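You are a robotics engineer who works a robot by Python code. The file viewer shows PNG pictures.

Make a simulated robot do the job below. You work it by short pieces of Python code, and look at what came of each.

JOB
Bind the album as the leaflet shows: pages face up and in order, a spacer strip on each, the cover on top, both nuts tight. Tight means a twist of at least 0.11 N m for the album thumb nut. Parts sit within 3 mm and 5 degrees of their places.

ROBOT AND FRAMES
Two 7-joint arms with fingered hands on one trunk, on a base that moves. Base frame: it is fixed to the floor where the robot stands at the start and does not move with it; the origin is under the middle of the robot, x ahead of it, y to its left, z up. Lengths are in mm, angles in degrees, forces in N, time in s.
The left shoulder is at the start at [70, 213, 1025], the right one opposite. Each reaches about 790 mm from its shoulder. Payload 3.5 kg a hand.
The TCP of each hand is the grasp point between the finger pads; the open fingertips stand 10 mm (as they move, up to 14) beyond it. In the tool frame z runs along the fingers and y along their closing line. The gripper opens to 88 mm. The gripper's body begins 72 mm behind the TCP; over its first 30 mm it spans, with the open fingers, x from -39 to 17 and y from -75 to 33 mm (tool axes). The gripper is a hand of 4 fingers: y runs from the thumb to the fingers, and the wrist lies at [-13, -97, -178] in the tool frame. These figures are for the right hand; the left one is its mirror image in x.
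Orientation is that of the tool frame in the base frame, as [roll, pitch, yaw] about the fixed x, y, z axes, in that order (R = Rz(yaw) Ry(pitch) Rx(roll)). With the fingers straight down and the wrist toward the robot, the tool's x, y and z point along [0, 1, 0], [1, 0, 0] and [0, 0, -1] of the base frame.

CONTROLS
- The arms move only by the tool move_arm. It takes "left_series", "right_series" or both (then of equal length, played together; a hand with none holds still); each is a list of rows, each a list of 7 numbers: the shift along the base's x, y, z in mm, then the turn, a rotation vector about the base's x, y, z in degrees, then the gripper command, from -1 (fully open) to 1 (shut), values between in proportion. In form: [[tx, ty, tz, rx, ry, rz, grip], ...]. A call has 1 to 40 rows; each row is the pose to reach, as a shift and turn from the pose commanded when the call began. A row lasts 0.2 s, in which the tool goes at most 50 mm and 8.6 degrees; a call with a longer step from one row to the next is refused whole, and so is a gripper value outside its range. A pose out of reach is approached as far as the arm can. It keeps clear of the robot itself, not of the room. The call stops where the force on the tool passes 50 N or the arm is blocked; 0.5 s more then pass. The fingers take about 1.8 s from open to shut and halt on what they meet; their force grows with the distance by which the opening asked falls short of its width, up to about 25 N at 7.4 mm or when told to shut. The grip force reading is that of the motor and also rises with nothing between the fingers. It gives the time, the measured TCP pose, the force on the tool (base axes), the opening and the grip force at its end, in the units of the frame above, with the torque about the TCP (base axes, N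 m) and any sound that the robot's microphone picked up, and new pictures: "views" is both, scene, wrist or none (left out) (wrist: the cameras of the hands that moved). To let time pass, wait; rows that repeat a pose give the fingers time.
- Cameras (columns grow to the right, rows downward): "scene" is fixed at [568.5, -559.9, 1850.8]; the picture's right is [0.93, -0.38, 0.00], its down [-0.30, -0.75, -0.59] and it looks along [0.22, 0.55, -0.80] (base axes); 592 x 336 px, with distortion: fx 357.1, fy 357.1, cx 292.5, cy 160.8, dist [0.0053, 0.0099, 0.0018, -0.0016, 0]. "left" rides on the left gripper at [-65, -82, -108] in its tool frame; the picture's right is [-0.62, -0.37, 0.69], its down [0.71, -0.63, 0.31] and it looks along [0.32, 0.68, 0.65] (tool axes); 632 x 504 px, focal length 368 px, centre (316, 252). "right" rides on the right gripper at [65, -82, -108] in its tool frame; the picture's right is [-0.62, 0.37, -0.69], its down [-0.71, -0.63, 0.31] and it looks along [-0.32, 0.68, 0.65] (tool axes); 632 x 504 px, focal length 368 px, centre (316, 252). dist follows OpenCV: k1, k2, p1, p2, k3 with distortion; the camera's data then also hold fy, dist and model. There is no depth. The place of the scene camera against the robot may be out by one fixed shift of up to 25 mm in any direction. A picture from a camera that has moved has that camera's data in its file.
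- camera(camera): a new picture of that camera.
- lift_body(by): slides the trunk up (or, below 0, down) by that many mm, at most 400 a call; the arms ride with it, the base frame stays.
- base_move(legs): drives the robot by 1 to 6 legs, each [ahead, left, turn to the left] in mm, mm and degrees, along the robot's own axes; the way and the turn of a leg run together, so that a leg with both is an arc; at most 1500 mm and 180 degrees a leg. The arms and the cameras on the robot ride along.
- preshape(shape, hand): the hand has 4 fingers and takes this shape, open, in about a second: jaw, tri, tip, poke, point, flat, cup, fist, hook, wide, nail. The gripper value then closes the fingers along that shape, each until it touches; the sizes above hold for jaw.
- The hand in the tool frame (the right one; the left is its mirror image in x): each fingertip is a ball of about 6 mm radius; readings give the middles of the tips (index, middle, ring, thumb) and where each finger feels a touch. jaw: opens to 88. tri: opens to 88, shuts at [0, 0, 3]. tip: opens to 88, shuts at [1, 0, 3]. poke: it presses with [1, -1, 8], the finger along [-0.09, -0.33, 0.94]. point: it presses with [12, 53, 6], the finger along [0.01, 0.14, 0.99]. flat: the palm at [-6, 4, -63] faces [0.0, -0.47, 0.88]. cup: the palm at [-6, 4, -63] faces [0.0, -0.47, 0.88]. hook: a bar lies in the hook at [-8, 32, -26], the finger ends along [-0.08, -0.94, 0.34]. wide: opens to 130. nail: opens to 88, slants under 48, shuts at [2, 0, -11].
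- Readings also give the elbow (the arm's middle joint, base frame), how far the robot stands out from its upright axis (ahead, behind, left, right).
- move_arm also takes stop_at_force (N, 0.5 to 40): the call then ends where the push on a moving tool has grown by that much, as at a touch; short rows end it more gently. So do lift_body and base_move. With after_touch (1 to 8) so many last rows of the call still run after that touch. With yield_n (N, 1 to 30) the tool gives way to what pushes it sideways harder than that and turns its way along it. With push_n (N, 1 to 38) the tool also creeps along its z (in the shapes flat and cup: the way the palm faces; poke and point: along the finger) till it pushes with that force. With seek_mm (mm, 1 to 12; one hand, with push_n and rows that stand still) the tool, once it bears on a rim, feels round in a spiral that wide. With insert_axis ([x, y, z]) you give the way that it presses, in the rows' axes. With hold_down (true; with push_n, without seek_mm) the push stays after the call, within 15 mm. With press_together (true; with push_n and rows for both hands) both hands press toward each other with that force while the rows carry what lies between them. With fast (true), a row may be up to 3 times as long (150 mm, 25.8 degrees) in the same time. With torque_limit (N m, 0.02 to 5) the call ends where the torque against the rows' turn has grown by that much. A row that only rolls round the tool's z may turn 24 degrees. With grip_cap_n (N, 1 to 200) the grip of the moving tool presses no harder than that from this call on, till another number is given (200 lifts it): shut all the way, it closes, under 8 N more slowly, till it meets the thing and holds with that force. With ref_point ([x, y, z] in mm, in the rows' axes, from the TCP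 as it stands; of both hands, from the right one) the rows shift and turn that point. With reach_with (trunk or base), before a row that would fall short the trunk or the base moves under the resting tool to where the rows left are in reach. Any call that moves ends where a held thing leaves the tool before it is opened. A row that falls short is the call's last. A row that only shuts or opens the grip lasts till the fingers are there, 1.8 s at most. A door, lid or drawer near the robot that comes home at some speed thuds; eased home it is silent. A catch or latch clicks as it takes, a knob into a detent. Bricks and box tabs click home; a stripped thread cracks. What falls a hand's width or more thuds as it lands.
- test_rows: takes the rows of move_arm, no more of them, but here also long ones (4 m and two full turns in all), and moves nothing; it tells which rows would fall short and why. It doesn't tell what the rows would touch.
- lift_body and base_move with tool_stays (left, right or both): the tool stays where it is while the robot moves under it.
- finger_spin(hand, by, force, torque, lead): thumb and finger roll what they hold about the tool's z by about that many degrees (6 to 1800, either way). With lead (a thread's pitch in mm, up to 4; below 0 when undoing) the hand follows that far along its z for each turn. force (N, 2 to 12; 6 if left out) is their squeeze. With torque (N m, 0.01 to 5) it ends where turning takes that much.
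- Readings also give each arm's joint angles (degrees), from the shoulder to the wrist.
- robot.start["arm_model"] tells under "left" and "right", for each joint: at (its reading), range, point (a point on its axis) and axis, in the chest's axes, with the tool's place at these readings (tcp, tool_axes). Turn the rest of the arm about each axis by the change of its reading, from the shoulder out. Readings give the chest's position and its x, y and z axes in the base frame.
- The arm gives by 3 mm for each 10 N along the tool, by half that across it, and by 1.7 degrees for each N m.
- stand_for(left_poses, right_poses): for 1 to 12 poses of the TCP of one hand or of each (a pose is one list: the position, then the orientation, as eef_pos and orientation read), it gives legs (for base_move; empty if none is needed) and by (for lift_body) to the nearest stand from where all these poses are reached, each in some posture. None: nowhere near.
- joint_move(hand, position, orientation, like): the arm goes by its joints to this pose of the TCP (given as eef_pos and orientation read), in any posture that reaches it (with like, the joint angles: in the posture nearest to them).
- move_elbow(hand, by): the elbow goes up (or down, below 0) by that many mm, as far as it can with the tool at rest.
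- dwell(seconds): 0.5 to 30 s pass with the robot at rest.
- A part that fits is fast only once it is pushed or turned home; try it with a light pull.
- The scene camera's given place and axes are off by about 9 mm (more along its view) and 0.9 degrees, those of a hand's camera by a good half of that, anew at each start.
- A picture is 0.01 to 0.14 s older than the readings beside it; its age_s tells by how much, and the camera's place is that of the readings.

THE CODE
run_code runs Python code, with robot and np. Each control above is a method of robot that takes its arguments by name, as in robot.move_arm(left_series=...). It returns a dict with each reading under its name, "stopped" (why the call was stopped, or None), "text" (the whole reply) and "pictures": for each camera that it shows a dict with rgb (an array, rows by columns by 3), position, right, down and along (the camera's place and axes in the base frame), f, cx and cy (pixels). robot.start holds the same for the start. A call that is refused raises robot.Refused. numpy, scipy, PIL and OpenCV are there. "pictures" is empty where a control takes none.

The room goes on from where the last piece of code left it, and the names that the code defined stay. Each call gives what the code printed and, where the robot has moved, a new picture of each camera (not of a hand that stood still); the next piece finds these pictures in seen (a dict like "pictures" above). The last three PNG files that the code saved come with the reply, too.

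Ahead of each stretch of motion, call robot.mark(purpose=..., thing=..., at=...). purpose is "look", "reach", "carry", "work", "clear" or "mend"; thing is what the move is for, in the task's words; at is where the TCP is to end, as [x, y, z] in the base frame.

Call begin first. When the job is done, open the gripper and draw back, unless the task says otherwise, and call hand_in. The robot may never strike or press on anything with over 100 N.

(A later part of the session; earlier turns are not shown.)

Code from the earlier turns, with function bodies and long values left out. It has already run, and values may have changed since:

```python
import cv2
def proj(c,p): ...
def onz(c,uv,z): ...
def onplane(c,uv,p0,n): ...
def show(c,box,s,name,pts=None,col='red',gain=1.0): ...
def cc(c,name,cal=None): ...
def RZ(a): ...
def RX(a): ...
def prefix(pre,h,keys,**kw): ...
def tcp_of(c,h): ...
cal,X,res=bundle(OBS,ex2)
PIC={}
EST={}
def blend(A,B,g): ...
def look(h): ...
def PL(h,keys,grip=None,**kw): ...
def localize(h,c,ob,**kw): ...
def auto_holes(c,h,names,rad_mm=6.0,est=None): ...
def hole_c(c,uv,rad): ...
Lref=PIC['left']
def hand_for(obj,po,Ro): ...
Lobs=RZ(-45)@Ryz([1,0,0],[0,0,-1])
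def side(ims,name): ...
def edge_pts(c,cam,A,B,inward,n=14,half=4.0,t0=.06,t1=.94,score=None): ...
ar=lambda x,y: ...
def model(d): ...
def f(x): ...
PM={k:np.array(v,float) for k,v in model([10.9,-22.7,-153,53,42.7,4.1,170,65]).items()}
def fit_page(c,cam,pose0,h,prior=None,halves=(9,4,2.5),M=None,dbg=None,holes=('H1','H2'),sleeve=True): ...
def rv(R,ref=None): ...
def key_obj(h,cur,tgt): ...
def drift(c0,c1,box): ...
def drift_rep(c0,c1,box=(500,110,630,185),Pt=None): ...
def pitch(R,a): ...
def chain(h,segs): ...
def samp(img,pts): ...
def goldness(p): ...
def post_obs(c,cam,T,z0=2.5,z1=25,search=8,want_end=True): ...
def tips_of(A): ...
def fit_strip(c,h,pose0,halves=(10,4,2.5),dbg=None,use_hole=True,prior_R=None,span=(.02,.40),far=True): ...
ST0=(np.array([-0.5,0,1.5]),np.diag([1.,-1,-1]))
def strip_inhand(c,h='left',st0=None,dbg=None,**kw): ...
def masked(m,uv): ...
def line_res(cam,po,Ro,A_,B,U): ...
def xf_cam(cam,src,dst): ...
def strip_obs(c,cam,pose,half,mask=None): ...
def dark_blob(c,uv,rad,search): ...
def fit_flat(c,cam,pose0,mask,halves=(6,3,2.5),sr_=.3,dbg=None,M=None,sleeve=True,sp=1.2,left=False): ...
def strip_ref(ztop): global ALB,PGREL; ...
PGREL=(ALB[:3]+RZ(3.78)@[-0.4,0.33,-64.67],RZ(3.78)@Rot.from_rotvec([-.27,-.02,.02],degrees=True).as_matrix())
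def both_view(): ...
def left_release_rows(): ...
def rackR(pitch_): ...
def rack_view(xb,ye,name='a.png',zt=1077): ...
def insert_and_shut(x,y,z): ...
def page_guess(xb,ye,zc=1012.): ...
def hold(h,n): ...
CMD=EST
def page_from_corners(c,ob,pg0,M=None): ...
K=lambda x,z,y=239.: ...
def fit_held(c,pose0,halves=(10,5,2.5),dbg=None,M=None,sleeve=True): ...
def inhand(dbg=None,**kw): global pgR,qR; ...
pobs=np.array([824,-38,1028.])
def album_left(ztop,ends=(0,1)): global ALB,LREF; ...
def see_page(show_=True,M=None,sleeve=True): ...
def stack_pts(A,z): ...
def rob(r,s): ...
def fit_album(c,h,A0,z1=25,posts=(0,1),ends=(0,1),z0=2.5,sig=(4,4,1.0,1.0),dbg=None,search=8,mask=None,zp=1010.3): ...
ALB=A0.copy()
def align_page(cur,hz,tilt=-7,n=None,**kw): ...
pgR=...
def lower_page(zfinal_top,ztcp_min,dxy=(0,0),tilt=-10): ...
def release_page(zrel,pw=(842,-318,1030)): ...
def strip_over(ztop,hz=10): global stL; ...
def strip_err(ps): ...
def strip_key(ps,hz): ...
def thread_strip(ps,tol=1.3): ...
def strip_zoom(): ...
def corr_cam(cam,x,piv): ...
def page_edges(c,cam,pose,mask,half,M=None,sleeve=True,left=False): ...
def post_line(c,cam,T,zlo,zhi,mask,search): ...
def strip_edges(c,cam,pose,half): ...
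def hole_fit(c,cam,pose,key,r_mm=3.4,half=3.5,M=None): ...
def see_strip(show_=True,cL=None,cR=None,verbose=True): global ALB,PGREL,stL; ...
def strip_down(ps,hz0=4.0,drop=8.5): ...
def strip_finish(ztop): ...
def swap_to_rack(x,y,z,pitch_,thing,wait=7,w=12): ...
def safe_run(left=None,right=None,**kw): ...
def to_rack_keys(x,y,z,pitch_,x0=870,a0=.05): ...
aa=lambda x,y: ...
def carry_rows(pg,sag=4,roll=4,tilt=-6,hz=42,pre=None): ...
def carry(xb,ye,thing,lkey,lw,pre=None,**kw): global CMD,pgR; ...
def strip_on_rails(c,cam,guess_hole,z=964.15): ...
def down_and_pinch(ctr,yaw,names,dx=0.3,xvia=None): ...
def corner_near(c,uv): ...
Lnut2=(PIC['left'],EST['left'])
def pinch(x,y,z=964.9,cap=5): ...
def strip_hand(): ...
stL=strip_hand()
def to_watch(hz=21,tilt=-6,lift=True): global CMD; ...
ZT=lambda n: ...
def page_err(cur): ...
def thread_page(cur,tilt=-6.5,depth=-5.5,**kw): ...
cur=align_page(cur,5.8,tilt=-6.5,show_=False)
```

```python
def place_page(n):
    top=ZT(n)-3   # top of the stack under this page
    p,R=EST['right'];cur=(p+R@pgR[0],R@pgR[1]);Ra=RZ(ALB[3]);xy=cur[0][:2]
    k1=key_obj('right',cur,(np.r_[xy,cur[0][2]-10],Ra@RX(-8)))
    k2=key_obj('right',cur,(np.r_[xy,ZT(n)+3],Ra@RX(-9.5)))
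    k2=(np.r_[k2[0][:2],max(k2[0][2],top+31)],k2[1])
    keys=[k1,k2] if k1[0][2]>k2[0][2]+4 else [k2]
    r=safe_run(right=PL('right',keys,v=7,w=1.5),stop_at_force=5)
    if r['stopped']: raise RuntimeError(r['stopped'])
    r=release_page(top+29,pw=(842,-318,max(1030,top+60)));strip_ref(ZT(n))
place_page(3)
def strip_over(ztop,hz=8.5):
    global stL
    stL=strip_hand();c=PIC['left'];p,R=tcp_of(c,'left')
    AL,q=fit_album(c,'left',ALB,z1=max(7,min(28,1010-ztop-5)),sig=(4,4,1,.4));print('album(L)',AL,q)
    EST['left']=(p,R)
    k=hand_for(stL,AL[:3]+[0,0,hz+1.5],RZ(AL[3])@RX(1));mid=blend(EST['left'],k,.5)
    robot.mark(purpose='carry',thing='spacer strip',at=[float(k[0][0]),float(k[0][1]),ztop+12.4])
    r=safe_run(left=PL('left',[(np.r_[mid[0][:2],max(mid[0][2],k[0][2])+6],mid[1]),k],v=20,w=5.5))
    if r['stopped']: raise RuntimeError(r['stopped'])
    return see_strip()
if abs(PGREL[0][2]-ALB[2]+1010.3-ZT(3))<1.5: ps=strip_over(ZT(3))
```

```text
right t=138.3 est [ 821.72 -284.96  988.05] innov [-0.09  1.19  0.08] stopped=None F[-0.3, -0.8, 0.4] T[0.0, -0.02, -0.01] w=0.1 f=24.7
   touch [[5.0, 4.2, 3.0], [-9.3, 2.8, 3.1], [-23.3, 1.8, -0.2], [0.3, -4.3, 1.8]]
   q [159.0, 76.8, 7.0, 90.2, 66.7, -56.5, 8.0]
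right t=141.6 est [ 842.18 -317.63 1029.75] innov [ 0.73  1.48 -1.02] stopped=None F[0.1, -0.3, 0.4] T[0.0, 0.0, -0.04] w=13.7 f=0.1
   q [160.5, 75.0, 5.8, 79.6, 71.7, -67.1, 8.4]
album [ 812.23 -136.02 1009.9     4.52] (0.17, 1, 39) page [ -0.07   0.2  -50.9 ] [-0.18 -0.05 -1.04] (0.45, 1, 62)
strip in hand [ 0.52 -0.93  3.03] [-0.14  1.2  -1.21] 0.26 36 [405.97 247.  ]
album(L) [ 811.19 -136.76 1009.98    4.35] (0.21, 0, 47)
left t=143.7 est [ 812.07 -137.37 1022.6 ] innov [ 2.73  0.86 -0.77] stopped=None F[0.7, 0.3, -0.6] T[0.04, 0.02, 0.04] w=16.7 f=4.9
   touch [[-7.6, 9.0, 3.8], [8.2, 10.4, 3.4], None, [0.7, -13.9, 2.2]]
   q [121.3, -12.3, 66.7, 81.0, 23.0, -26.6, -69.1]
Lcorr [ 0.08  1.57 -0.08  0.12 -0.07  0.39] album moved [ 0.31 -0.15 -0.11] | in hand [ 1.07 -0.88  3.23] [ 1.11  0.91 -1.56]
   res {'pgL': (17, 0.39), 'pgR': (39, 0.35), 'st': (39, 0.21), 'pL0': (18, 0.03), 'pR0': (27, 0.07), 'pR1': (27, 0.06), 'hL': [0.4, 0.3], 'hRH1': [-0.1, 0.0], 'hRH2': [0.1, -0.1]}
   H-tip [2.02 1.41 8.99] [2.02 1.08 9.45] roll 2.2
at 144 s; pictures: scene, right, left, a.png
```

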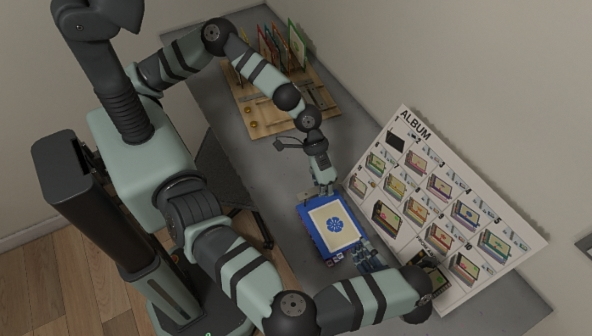

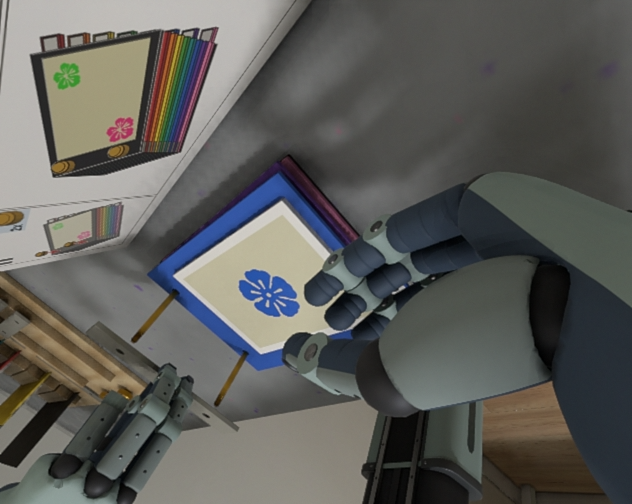

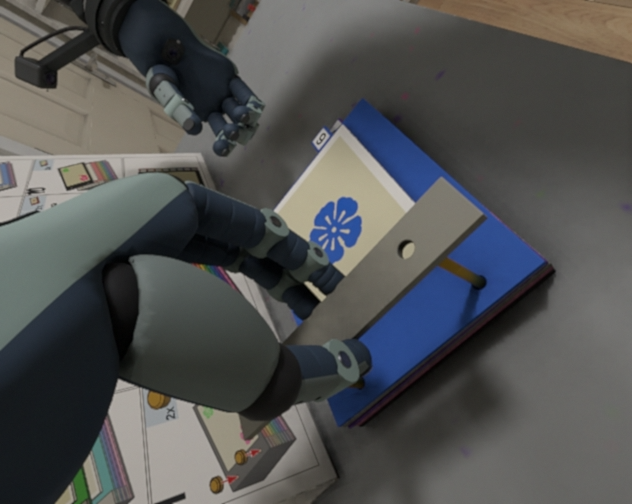

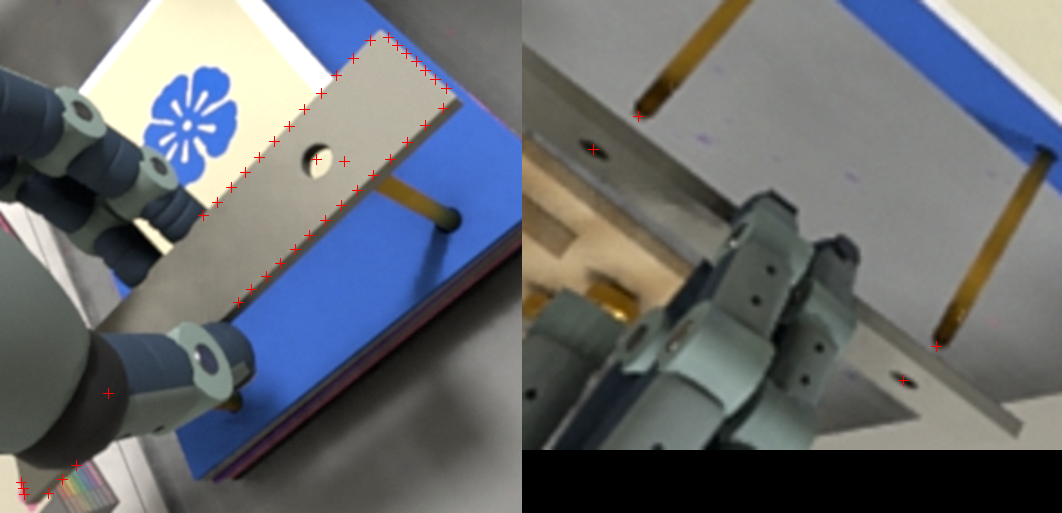

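```python
def thread_strip(ps,tol=1.25):
    for i in range(3):
        e=strip_err(ps)
        if np.linalg.norm(e[:,:2],axis=1).max()<=tol+.15*i and e[:,2].max()<7.5: break
        if i==2: print('NOT YET');return ps,None
        r=safe_run(left=PL('left',[strip_key(ps,5.6)],n=3,ease=False))
        if r['stopped']: raise RuntimeError(r['stopped'])
        ps=see_strip(False)
    return ps,strip_down(ps)
ps,r=thread_strip(ps)
```

```text
left t=144.6 est [ 811.64 -137.25 1018.76] innov [ 1.19 -0.34  0.69] stopped=None F[0.4, -0.4, -1.4] T[0.03, 0.02, 0.01] w=16.7 f=5.1
   touch [[-7.4, 8.4, 3.7], [7.8, 10.3, 3.5], None, [0.3, -12.5, 3.6]]
   q [121.0, -12.8, 66.6, 80.6, 23.1, -26.9, -68.8]
Lcorr [-1.04  0.58 -0.05  0.11 -0.13  0.39] album moved [ 0.05 -0.1  -0.02] | in hand [ 0.98 -0.86  3.14] [ 1.1   0.8  -2.04]
   res {'pgL': (17, 0.3), 'pgR': (39, 0.36), 'st': (39, 0.15), 'pL0': (16, 0.02), 'pR0': (27, 0.06), 'pR1': (27, 0.04), 'hL': [0.9, 0.3], 'hRH1': [-0.1, -0.0], 'hRH2': [0.0, -0.1]}
   H-tip [0.13 0.39 6.53] [ 0.12 -0.34  6.17] roll 2.3
left t=146.7 est [ 811.6  -137.43 1008.62] innov [-0.71 -1.19  1.09] stopped=None F[0.2, 0.2, 0.3] T[0.01, -0.02, 0.05] w=16.7 f=4.9
   touch [[-7.0, 8.7, 4.1], [7.7, 9.9, 3.1], None, [0.1, -11.4, 2.5]]
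   q [120.2, -12.9, 66.1, 81.7, 22.6, -24.6, -68.6]
at 147 s; pictures: scene, left, a.png
```

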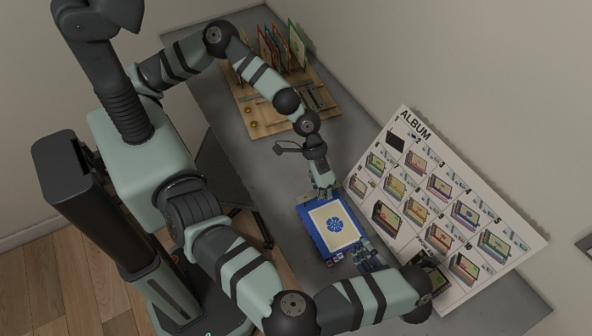

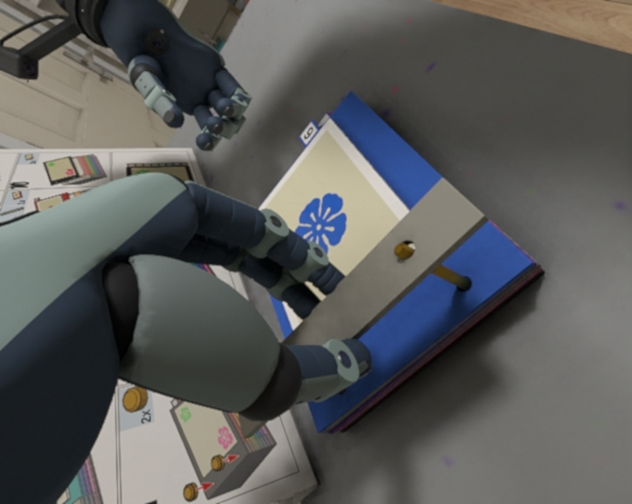

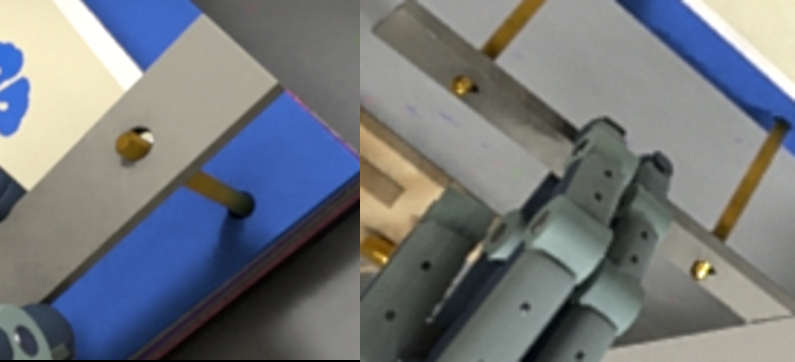

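```python
r=strip_finish(ZT(3))
if not r['stopped']:
    r=swap_to_rack(900,366,1019,8,'teal page 5');print(r['right_fingertips']);rack_view(903.2,382.3)
```

```text
left t=148.8 est [ 811.37 -137.41  971.66] innov [-0.96  0.07  0.62] stopped=None F[0.4, -0.4, 2.1] T[-0.03, 0.0, 0.01] w=16.9 f=4.8
   touch [[-7.6, 10.9, 5.8], [7.4, 10.6, 3.2], None, [0.1, -12.4, 2.3]]
   q [115.1, -13.6, 64.2, 82.0, 22.3, -20.2, -71.3]
left t=156.0 est [ 789.53  345.   1214.75] innov [-0.95  0.   -0.5 ] stopped=None F[0.6, 0.0, -0.3] T[0.0, -0.02, -0.01] w=25.1 f=0.1
   q [161.3, 49.9, 57.1, 108.4, 71.8, -22.6, -43.2]
right t=156.0 est [ 900.99  366.28 1018.64] innov [ 1.98  0.56 -0.73] stopped=None F[0.1, -0.2, 0.0] T[-0.01, 0.01, 0.02] w=12.4 f=0.2
   q [91.7, -6.0, 56.5, 76.1, -15.8, 40.8, 13.2]
[[4.8, 12.5, 2.7], [-10.3, 11.6, 3.4], [-22.8, 11.5, 0.4], [-0.4, -12.8, 3.0]]
at 156 s; pictures: scene, right, left, a.png
```

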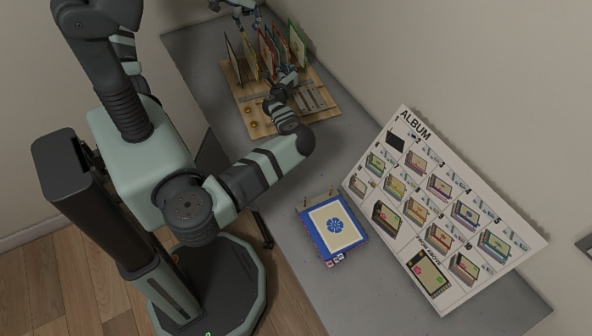

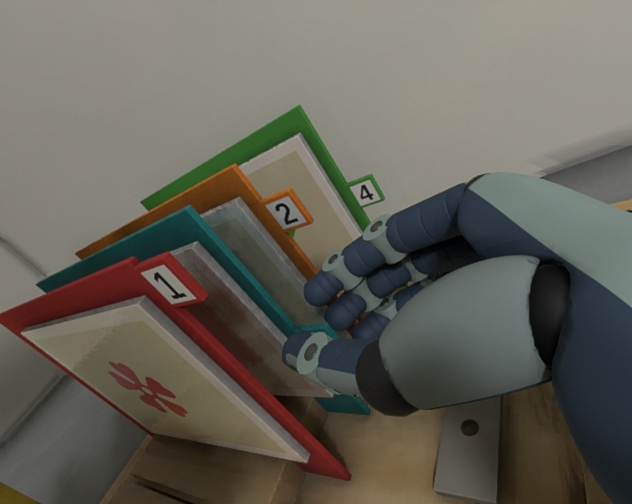

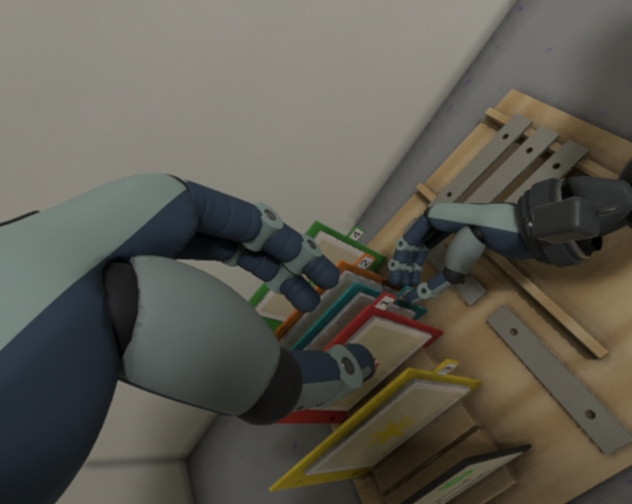

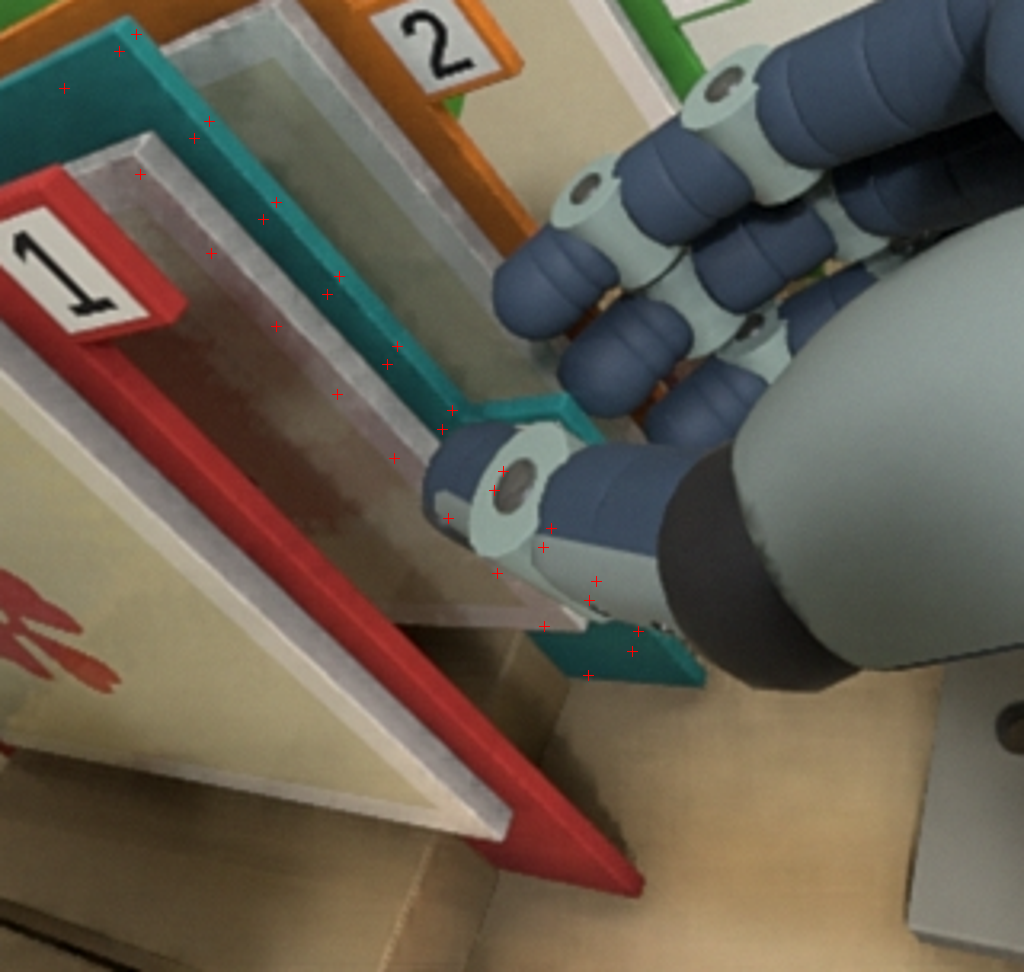

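```python
c=PIC['right']
ob=[(X['teal_tr'],(191,205),1.5),(X['green_tr'],(300,105),1),(X['orange_tr'],(237,164),1.2),(X['orange_tl'],(75,254),1),(X['green_tl'],(141,204),1),(X['teal_tl'],(36,285),1)]+auto_holes(c,'right',['f2'],rad_mm=6)
c2=localize('right',c,ob)
b=onplane(c2,aa(430,366),[0,382.3,0],[0,1,0]);f_=onplane(c2,aa(400,436),[0,388.3,0],[0,1,0]);print('back',b,'sleeve front',f_)
r=insert_and_shut((b[0]+f_[0])/2+0.2,382.3+10.2,1019)
```

```text
pnp [-2.42 -0.21 -1.57 -0.05 -0.   -0.11] res 2.9 -> [ 900.36  365.89 1017.  ]
back [ 902.79  382.3  1021.66] sleeve front [ 896.74  388.3  1016.23]
right t=158.2 est [ 900.1   393.04 1019.58] innov [0.53 2.16 2.33] stopped=None F[0.7, -1.3, 0.2] T[-0.01, 0.05, 0.04] w=12.4 f=0.0
   touch [None, None, None, [0.7, -26.0, -10.1]]
   q [90.2, -10.8, 58.6, 69.0, -12.4, 38.7, 14.6]
right t=159.5 est [ 900.04  393.29 1019.74] innov [-0.61  2.5   1.62] stopped=None F[3.7, 0.2, 0.4] T[0.01, -0.12, -0.03] w=4.3 f=25.2
   touch [[4.1, 3.6, 3.0], [-9.4, 5.5, 4.6], [-22.6, 4.5, -0.3], [0.1, -2.9, 1.0]]
[[3.8, 7.5, 2.0], [-7.8, 8.5, 4.1], [-23.1, 9.2, -0.4], [-0.1, -6.1, 1.1]]
at 160 s; pictures: scene, right
```

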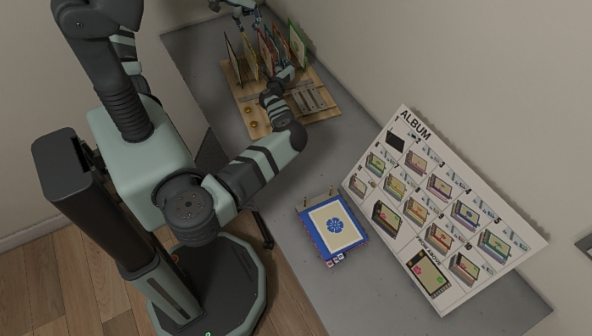

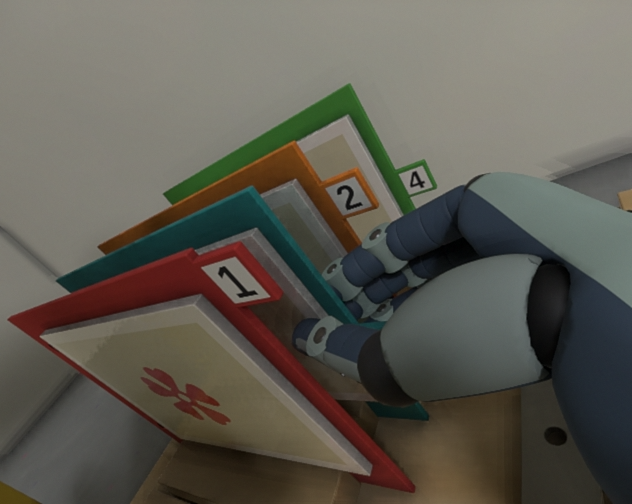

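```python
PRE=[[.7,-6,1],[1,-15,1.5],[1,-22,6],[1,-27,16],[1,-32,28]]
r=carry(903.2,382.3,'teal page 5',[K(982,984,235.6)],26,pre=PRE)
print(*inhand(halves=(22,10,4,2.5)))
c=look('left');ob=auto_holes(c,'left',['h4b','h5b','h6b','h4','h5']);c9=localize('left',c,ob);print([np.round(o[1]-proj(c9,o[0]),1) for o in ob],r['left_fingertips'])
```

```text
left t=165.9 est [982.31 234.64 984.52] innov [ 0.63 -1.92  1.03] stopped=None F[0.2, 0.8, 0.4] T[-0.01, 0.03, 0.01] w=25.1 f=0.1
   q [117.8, 19.9, 52.7, 83.9, 42.6, 1.5, -34.6]
right t=165.9 est [ 831.36 -282.98 1068.84] innov [-0.54 -0.92  2.66] stopped=None F[0.1, 0.2, -0.3] T[-0.02, -0.02, 0.0] w=4.2 f=25.0
   touch [[4.1, 5.2, 3.2], [-8.6, 3.3, 2.5], [-22.6, 2.0, -1.4], [0.4, -1.9, 1.2]]
   q [159.6, 69.2, 10.6, 83.4, 76.3, -71.0, 1.0]
[  8.2   -3.23 147.44] [ 2.01  7.95 -5.98] (0.45, 0, 90)
pnp [ 0.09 -0.26  0.28  0.08  0.02  0.14] res 1.4 -> [983.07 233.11 985.59]
[array([0.6, 0.4]), array([-0.8, -0.2]), array([-0.2,  0.3]), array([ 0.2, -0.8])] [[-6.4, 18.4, 3.8], [7.3, 18.0, 2.9], [21.1, -6.5, -46.6], [-0.1, -18.9, 3.7]]
at 166 s; pictures: scene, right, left
```

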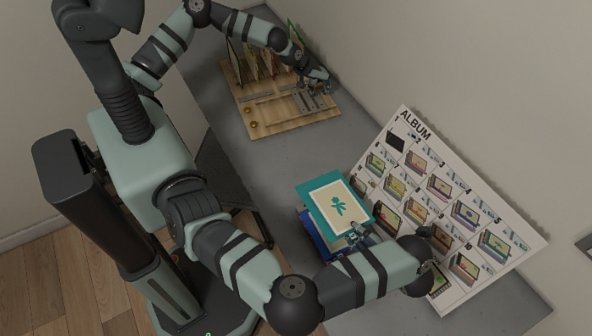

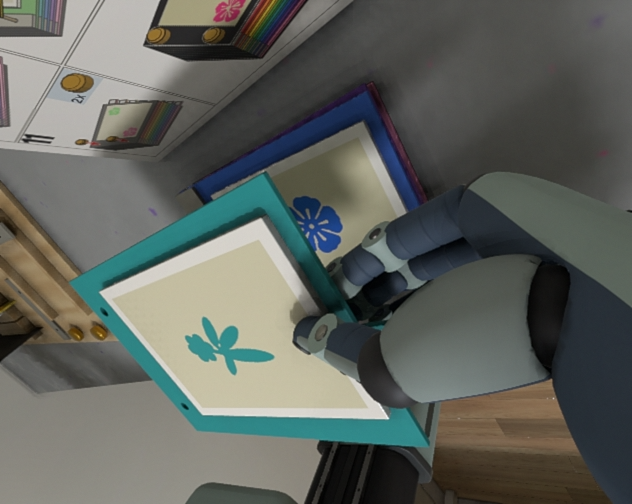

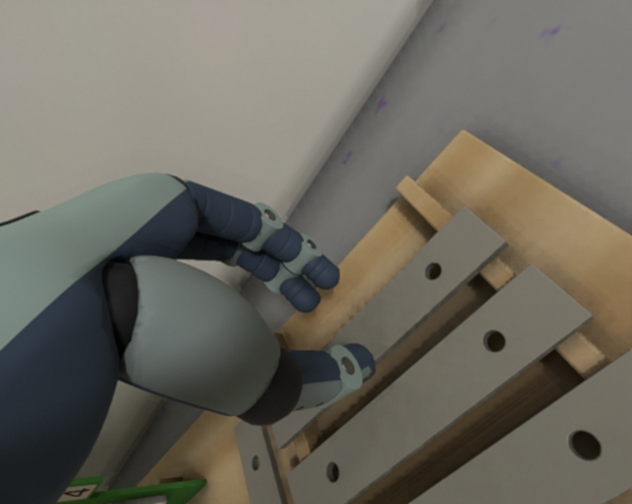

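```python
robot.mark(purpose='reach',thing='spacer strip',at=[985,235.6,965.7])
rows=chain('left',[([K(981.5,973.5,235.6)],None,dict(n=2,ease=False)),([K(982,969,235.6)],None,dict(n=1)),([K(985,965.8,235.6)],None,dict(n=2,ease=False))])
r=safe_run(left=rows,stop_at_force=4)
c=PIC['left'];ob=auto_holes(c,'left',['h4b','f2b'])+[(X['t2'],corner_near(c,None),1)]*0
c0=cc(c,'left');print([ (k,onz(c0,hole_c(c,proj(c0,X[k]),7.5*367/((X[k]-c0['position'])@c0['along'])),964.15)-X[k]) for k in ('h4b','h5b','h6b','h5')])
```

```text
left t=167.6 est [984.64 236.   965.52] innov [-1.45  1.61 -1.1 ] stopped=None F[-0.7, 0.2, -0.1] T[0.0, 0.02, -0.01] w=25.1 f=0.0
   q [115.5, 19.7, 51.6, 83.3, 40.8, 3.2, -34.7]
[('h4b', array([-1.38,  0.24, -0.  ])), ('h5b', array([-3.67,  0.49, -0.03])), ('h6b', array([ 2.75,  0.44, -0.  ])), ('h5', array([-2.46,  0.  ,  0.02]))]
at 168 s; pictures: scene, left
```

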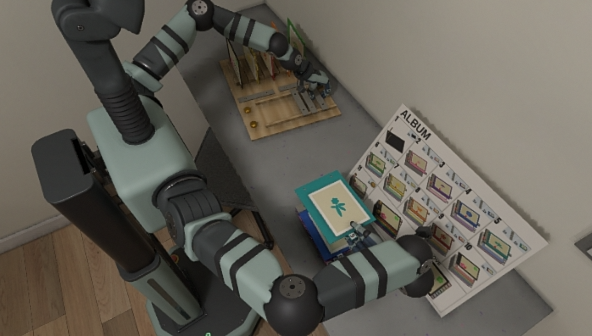

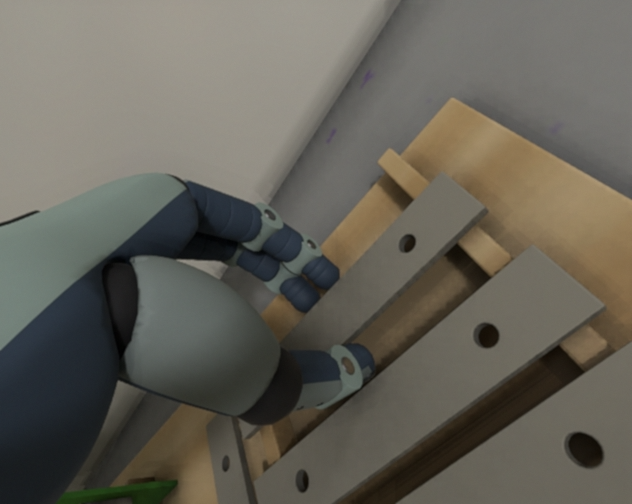

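```python
def corner_px(c,uv,win=4):
    g=cv2.cvtColor(c['rgb'],cv2.COLOR_RGB2HSV)[...,1].astype(np.float32)
    p=np.array([[uv]],np.float32)-.5;cv2.cornerSubPix(cv2.GaussianBlur(g,(0,0),.8),p,(win,win),(-1,-1),(3,30,.01));return p[0,0]+.5
ob=auto_holes(c,'left',['h4b'],rad_mm=7)+[(X['f2b'],hole_c(c,(226,463),11),.7),(X['t2'],(452,97.5),.8)]
c9=localize('left',c,ob);print([np.round(o[1]-proj(c9,o[0]),1) for o in ob])
X['h5b']=onz(c9,hole_c(c,(486,335),19),964.15);X['h5']=onz(c9,hole_c(c,(302,481),17),964.15);print(X['h5b'],X['h5'],np.linalg.norm(X['h5']-X['h5b']),onz(c9,hole_c(c,(407,243),15),964.15))
```

```text
pnp [ 1.28 -0.23  0.19  0.04  0.09  0.06] res 1.0 -> [984.85 236.69 965.14]
[array([0.2, 0.2]), array([ 0. , -0.7]), array([-0.8,  0.2])]
[942.84 196.37 964.15] [945.3  276.06 964.15] 79.73156466000397 [982.39 195.81 964.15]
at 168 s; pictures: none, as the robot has not moved
```

```python
EST['left']=(EST['left'][0]+[0,0,.3],EST['left'][1])
def pinch_lift(x,z=965.8):
    global stL
    r=pinch(x,0,z)
    if not 15<r['left_gripper_width']<20: raise RuntimeError('odd grip')
    r=safe_run(left=[[0,0,4,0,0,0,1],[0,0,10,0,0,0,1]]);stL=strip_hand()
    ok=not r['stopped'] and 15<r['left_gripper_width']<20 and abs(rv(stL[1],ST0[1])[0])<7
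    return ok
if pinch_lift(984.2):
    print(*inhand());r=to_watch(lift=False)
    album_left(ZT(3)+4);inhand(halves=(16,8,3));cur=see_page()
```

```text
left t=168.7 est [984.15 236.64 965.74] innov [-0.54 -0.52 -0.6 ] stopped=None F[0.1, 0.5, -0.3] T[-0.01, 0.0, -0.03] w=17.9 f=5.0
   touch [[-6.3, 10.7, 3.3], [7.1, 11.2, 4.3], None, [0.0, -11.3, 3.3]]
[[-7.7, 14.9, 3.6], [7.5, 15.1, 4.3], [20.2, -6.5, -48.1], [-0.3, -15.3, 1.7]]
left t=169.6 est [983.98 236.68 975.73] innov [-1.61  0.38 -0.06] stopped=None F[1.1, -0.7, -0.4] T[0.0, 0.03, -0.01] w=16.5 f=5.6
   touch [[-6.7, 10.6, 4.2], [7.0, 10.2, 2.6], None, [0.3, -11.5, 3.4]]
   q [116.9, 19.8, 51.8, 83.7, 41.6, 2.2, -34.4]
strip in hand [-0.9  -0.49  1.64] [ 1.52 -0.88  0.28] 0.16 37 [407.03 241.81]
[  6.66   4.4  148.34] [-0.89  4.36 -5.83] (0.75, 0, 103)
left t=173.4 est [ 822.69  -37.82 1028.72] innov [-2.62  0.35  1.43] stopped=None F[0.3, 0.5, -1.2] T[-0.01, -0.04, -0.01] w=16.5 f=5.5
   touch [[-7.2, 9.9, 3.5], [6.8, 9.4, 3.6], None, [-0.1, -12.2, 3.3]]
   q [125.2, 3.8, 70.4, 105.4, 39.1, -0.8, -36.7]
right t=173.4 est [ 832.03 -282.59 1048.66] innov [-0.13 -0.45  0.43] stopped=None F[-0.4, -0.5, 0.0] T[-0.05, -0.03, 0.0] w=4.5 f=25.0
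   touch [[3.7, 5.1, 3.3], [-9.2, 2.1, 3.4], [-22.5, 1.1, -0.6], [0.1, -2.5, 0.5]]
   q [162.5, 74.5, 12.1, 86.8, 76.3, -62.3, 5.9]
album(L) [ 811.05 -139.09 1010.76    4.59] (0.27, 0, 47)
in hand [  4.87   5.77 148.21] [-1.56  6.74 -5.11] (0.59, 0, 105) | rot R [-6.85  2.12  0.43] L [-6.39  2.23  0.91] (np.float64(0.59), 1, 33) L-R [-1.09 -1.68  1.72] drift [ 0. -0.]
   H-tip [-0.97 -0.45 22.12] [-1.04  0.64 18.95]
at 173 s; pictures: scene, right, left, a.png
```

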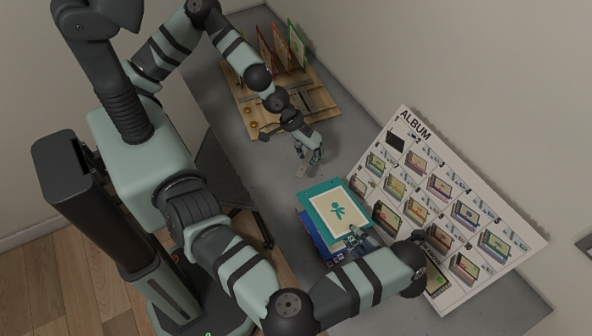

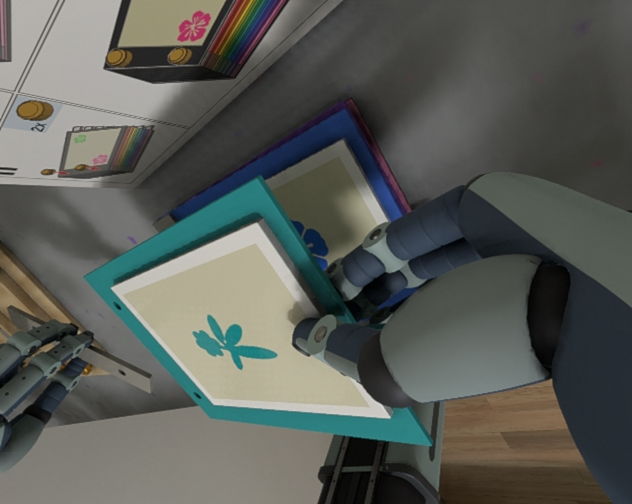

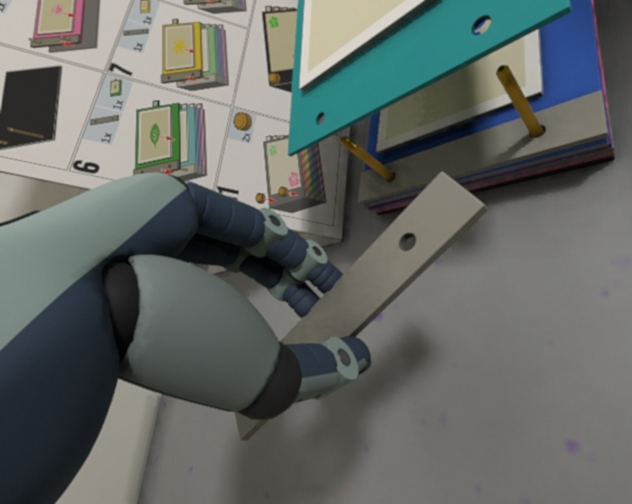

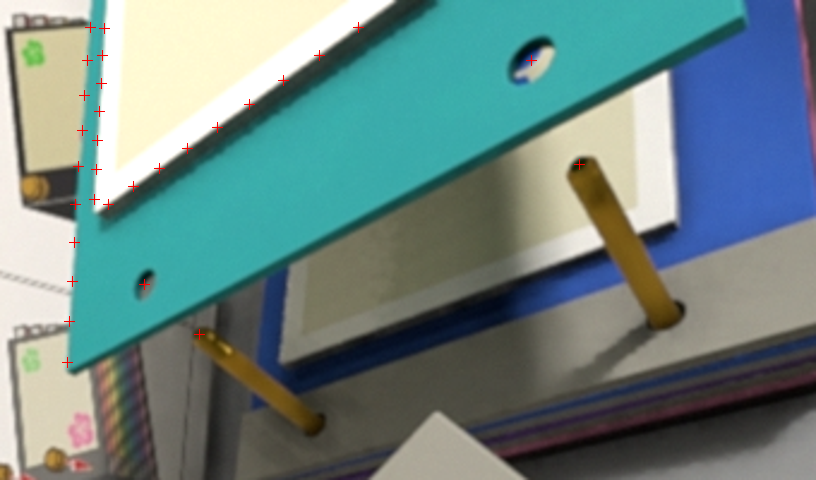

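```python
def do_thread(cur,thing,**kw):
    robot.mark(purpose='carry',thing=thing,at=[float(a) for a in EST['right'][0]-[0,0,45]])
    cur=align_page(cur,6,tilt=-6.5,show_=False,**kw)
    if np.abs(page_err(cur)[:,:2]).max()>=1.8 or np.ptp(page_err(cur)[:,2])>3: cur=align_page(cur,5.5,tilt=-6.5,show_=False,**kw)
    if np.abs(page_err(cur)[:,:2]).max()<1.9: thread_page(cur,**kw)
    else: print('NOT YET')
    return cur
cur=do_thread(cur,'teal page 5')
```

```text
right t=174.7 est [ 830.74 -282.81 1034.27] innov [-1.38  0.86 -0.36] stopped=None F[0.4, -0.6, 0.1] T[-0.01, -0.01, 0.0] w=4.5 f=25.6
   touch [[4.2, 5.3, 2.5], [-7.5, 3.1, 2.4], [-23.2, 1.2, -0.9], [0.4, -3.1, 1.6]]
   q [165.3, 79.2, 11.5, 88.4, 76.5, -57.4, 6.1]
in hand [  3.87   6.52 148.12] [-1.91  7.37 -4.72] (0.53, 0, 106) | rot R [-7.22  1.14 -0.23] L [-7.13  1.17 -0.07] (np.float64(0.3), 2, 39) L-R [-0.51 -2.33  0.94] drift [ 0.05 -0.01]
   H-tip [-0.8   0.59  4.51] [-0.82  0.39  2.89]
right t=176.0 est [ 831.72 -283.29 1023.47] innov [-0.15  1.2  -0.97] stopped=None F[-1.0, 0.1, -0.5] T[-0.01, -0.03, -0.01] w=4.5 f=25.2
   touch [[4.8, 4.8, 2.3], [-8.1, 3.2, 3.2], [-23.0, 0.9, -1.0], [-0.9, -3.1, 1.3]]
   q [163.8, 80.1, 11.4, 88.2, 74.3, -57.1, 5.2]
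[  3.72   6.71 148.17] [-1.98  7.56 -4.66] (0.51, 0, 104)
at 176 s; pictures: scene, right, a.png
```

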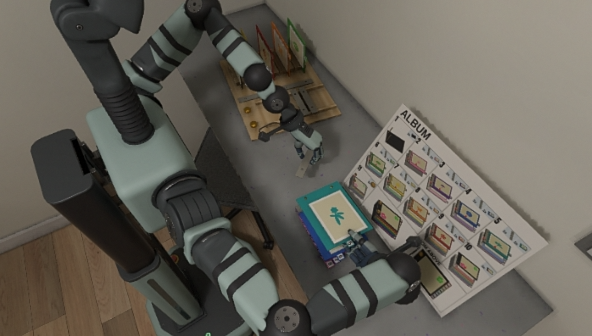

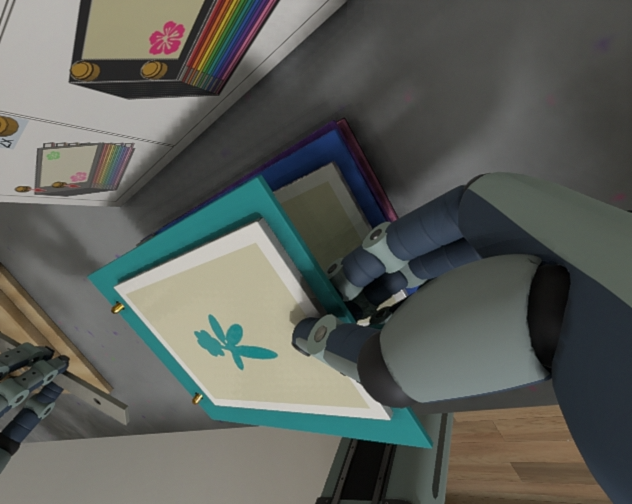

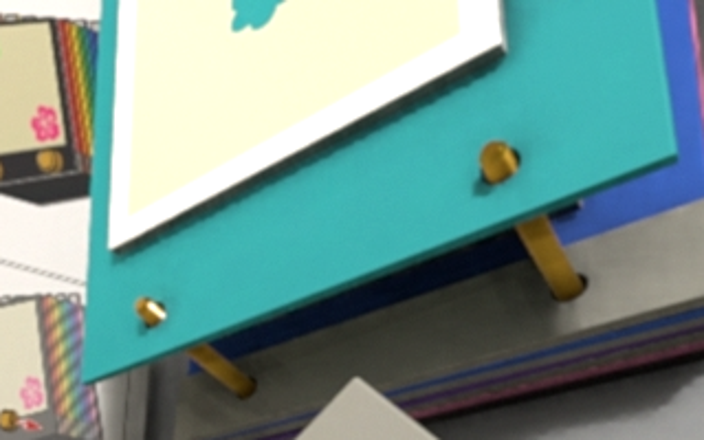

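```python
def page_then_strip(n):
    place_page(n)
    if abs(PGREL[0][2]-ALB[2]+1010.3-ZT(n))>1.5: raise RuntimeError('page not flat')
    ps=strip_over(ZT(n));return thread_strip(ps)
ps,r=page_then_strip(4)
```

```text
right t=177.8 est [ 831.21 -281.81  995.27] innov [-0.2   1.57 -0.39] stopped=None F[-0.1, -0.1, -0.4] T[-0.02, 0.02, -0.01] w=3.5 f=24.9
   touch [[5.2, 5.1, 2.7], [-8.8, 2.5, 2.6], [-23.2, 1.0, -1.2], [-0.1, -3.6, 0.7]]
   q [161.7, 81.6, 11.1, 90.2, 71.0, -52.4, 7.0]
right t=181.0 est [ 842.24 -318.04 1030.13] innov [ 0.98 -0.14  0.51] stopped=None F[-0.6, 0.4, -0.3] T[0.02, -0.01, 0.0] w=12.1 f=0.0
   q [157.5, 75.4, 9.9, 77.8, 75.6, -66.8, 5.1]
album [ 811.4  -136.91 1009.82    4.87] (0.12, 1, 36) page [ -0.14   0.21 -43.81] [-0.2  -0.04 -0.28] (0.4, 0, 62)
strip in hand [-0.86 -0.09  2.14] [ 1.42 -1.51  0.36] 0.16 36 [407.49 241.67]
album(L) [ 811.08 -138.56 1009.44    4.62] (0.16, 1, 48)
left t=183.2 est [ 812.44 -138.59 1020.41] innov [ 0.89 -0.03 -2.31] stopped=None F[-0.5, -0.2, 0.2] T[0.0, 0.01, -0.04] w=16.5 f=5.2
   touch [[-7.3, 10.3, 3.9], [7.1, 10.3, 3.1], None, [-0.4, -11.5, 2.6]]
   q [119.1, -12.1, 67.3, 79.2, 22.8, -28.7, -70.4]
Lcorr [ 0.23  1.31  0.86  0.07 -0.06  0.43] album moved [ 0.2  -0.26 -0.07] | in hand [-0.79  0.05  2.36] [ 2.26 -1.31  0.34]
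   res {'pgL': (17, 0.38), 'pgR': (43, 0.29), 'st': (39, 0.18), 'pL0': (13, 0.17), 'pR0': (22, 0.09), 'pR1': (22, 0.05), 'hL': [0.3, 0.2], 'hRH1': [-0.0, 0.0], 'hRH2': [0.2, 0.0]}
   H-tip [ 0.61 -0.73  8.12] [ 0.61 -0.31  8.4 ] roll 2.1
left t=184.1 est [ 812.24 -137.11 1017.75] innov [-1.9  -0.6  -0.21] stopped=None F[0.0, -1.0, -1.1] T[-0.01, -0.02, 0.0] w=16.5 f=4.9
   touch [[-7.1, 9.6, 4.3], [7.2, 10.6, 2.8], None, [-1.2, -11.4, 2.2]]
   q [118.9, -11.9, 67.1, 79.6, 22.5, -28.7, -70.7]
Lcorr [ 1.12  0.66 -1.15  0.03  0.06  0.31] album moved [-0.1   0.1   0.01] | in hand [-0.83 -0.38  1.71] [ 2.81 -1.52  0.4 ]
   res {'pgL': (18, 1.11), 'pgR': (43, 0.28), 'st': (39, 0.21), 'pL0': (10, 0.12), 'pR0': (22, 0.07), 'pR1': (22, 0.04), 'hL': [0.1, 0.4], 'hRH1': [0.0, -0.1], 'hRH2': [-0.1, 0.0]}
   H-tip [-0.66  0.44  5.37] [-0.66 -0.01  5.83] roll 2.6
left t=185.4 est [ 812.41 -137.29 1007.25] innov [0.25 0.03 2.21] stopped=None F[-0.2, -0.9, 0.3] T[0.0, -0.01, -0.03] w=16.5 f=5.3
   touch [[-6.3, 9.5, 4.9], [7.1, 10.0, 3.1], None, [0.9, -12.1, 2.9]]
   q [116.6, -10.1, 66.8, 81.3, 20.3, -26.0, -71.3]
at 185 s; pictures: scene, right, left, a.png
```

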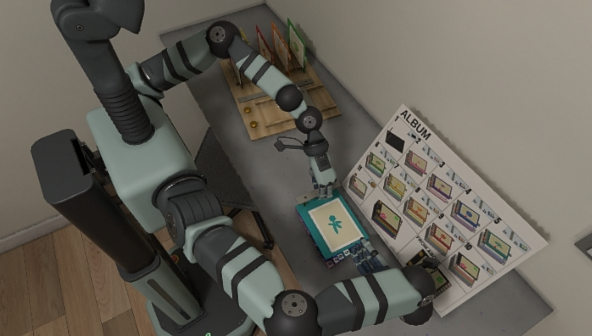

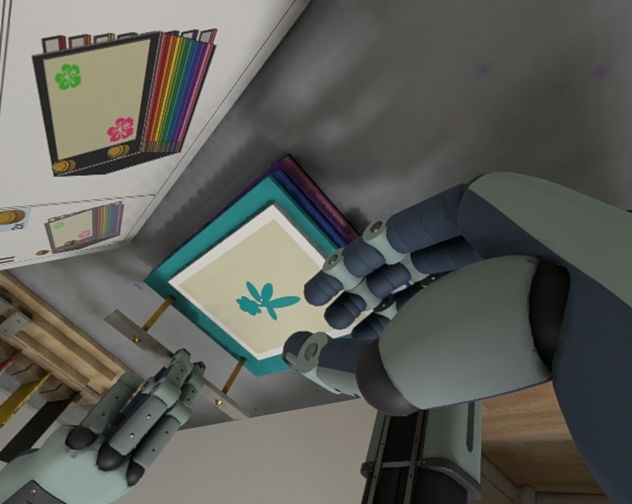

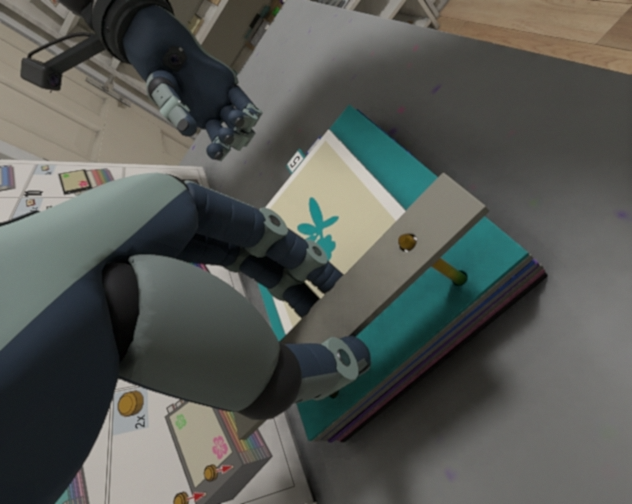

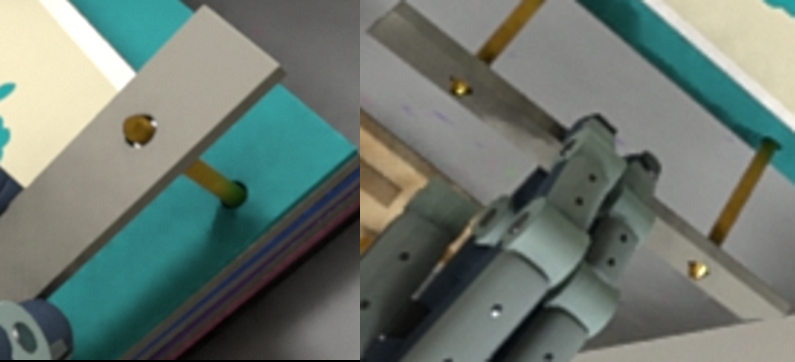

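```python
def strip_finish(ztop):
    p,R=EST['left'];return safe_run(left=PL('left',[(np.r_[p[:2],ztop+13],R)],v=6),stop_at_force=4)
r=strip_finish(ZT(4))
if not r['stopped']:
    r=swap_to_rack(989.7,356,1024,7,'green page 4',w=20);print(r['right_fingertips']);rack_view(993,381.3)
```

```text
left t=187.2 est [ 812.32 -137.2   979.31] innov [-0.36  0.35  0.82] stopped=None F[0.2, 0.7, 0.2] T[0.01, -0.04, 0.02] w=18.1 f=4.3
   touch [[-7.0, 9.8, 3.6], [7.3, 10.2, 2.8], None, [0.0, -12.8, 3.3]]
   q [112.8, -10.6, 65.6, 81.2, 20.4, -23.2, -73.8]
left t=194.5 est [ 789.87  345.39 1215.  ] innov [-0.25  0.79 -0.01] stopped=None F[0.3, 0.8, -1.0] T[-0.03, -0.03, 0.0] w=24.3 f=0.0
   q [159.7, 50.4, 59.3, 107.6, 73.5, -22.4, -44.2]
right t=194.5 est [ 990.18  356.12 1024.16] innov [0.96 0.24 0.32] stopped=None F[-0.4, -0.2, 0.8] T[0.01, 0.02, -0.04] w=19.7 f=0.0
   q [89.4, -8.1, 53.4, 54.4, -15.9, 23.3, 20.0]
[[4.8, 16.1, 2.9], [-10.0, 16.3, 3.5], [-22.9, 16.0, 0.0], [0.6, -17.5, 2.7]]
at 194 s; pictures: scene, right, left, a.png
```

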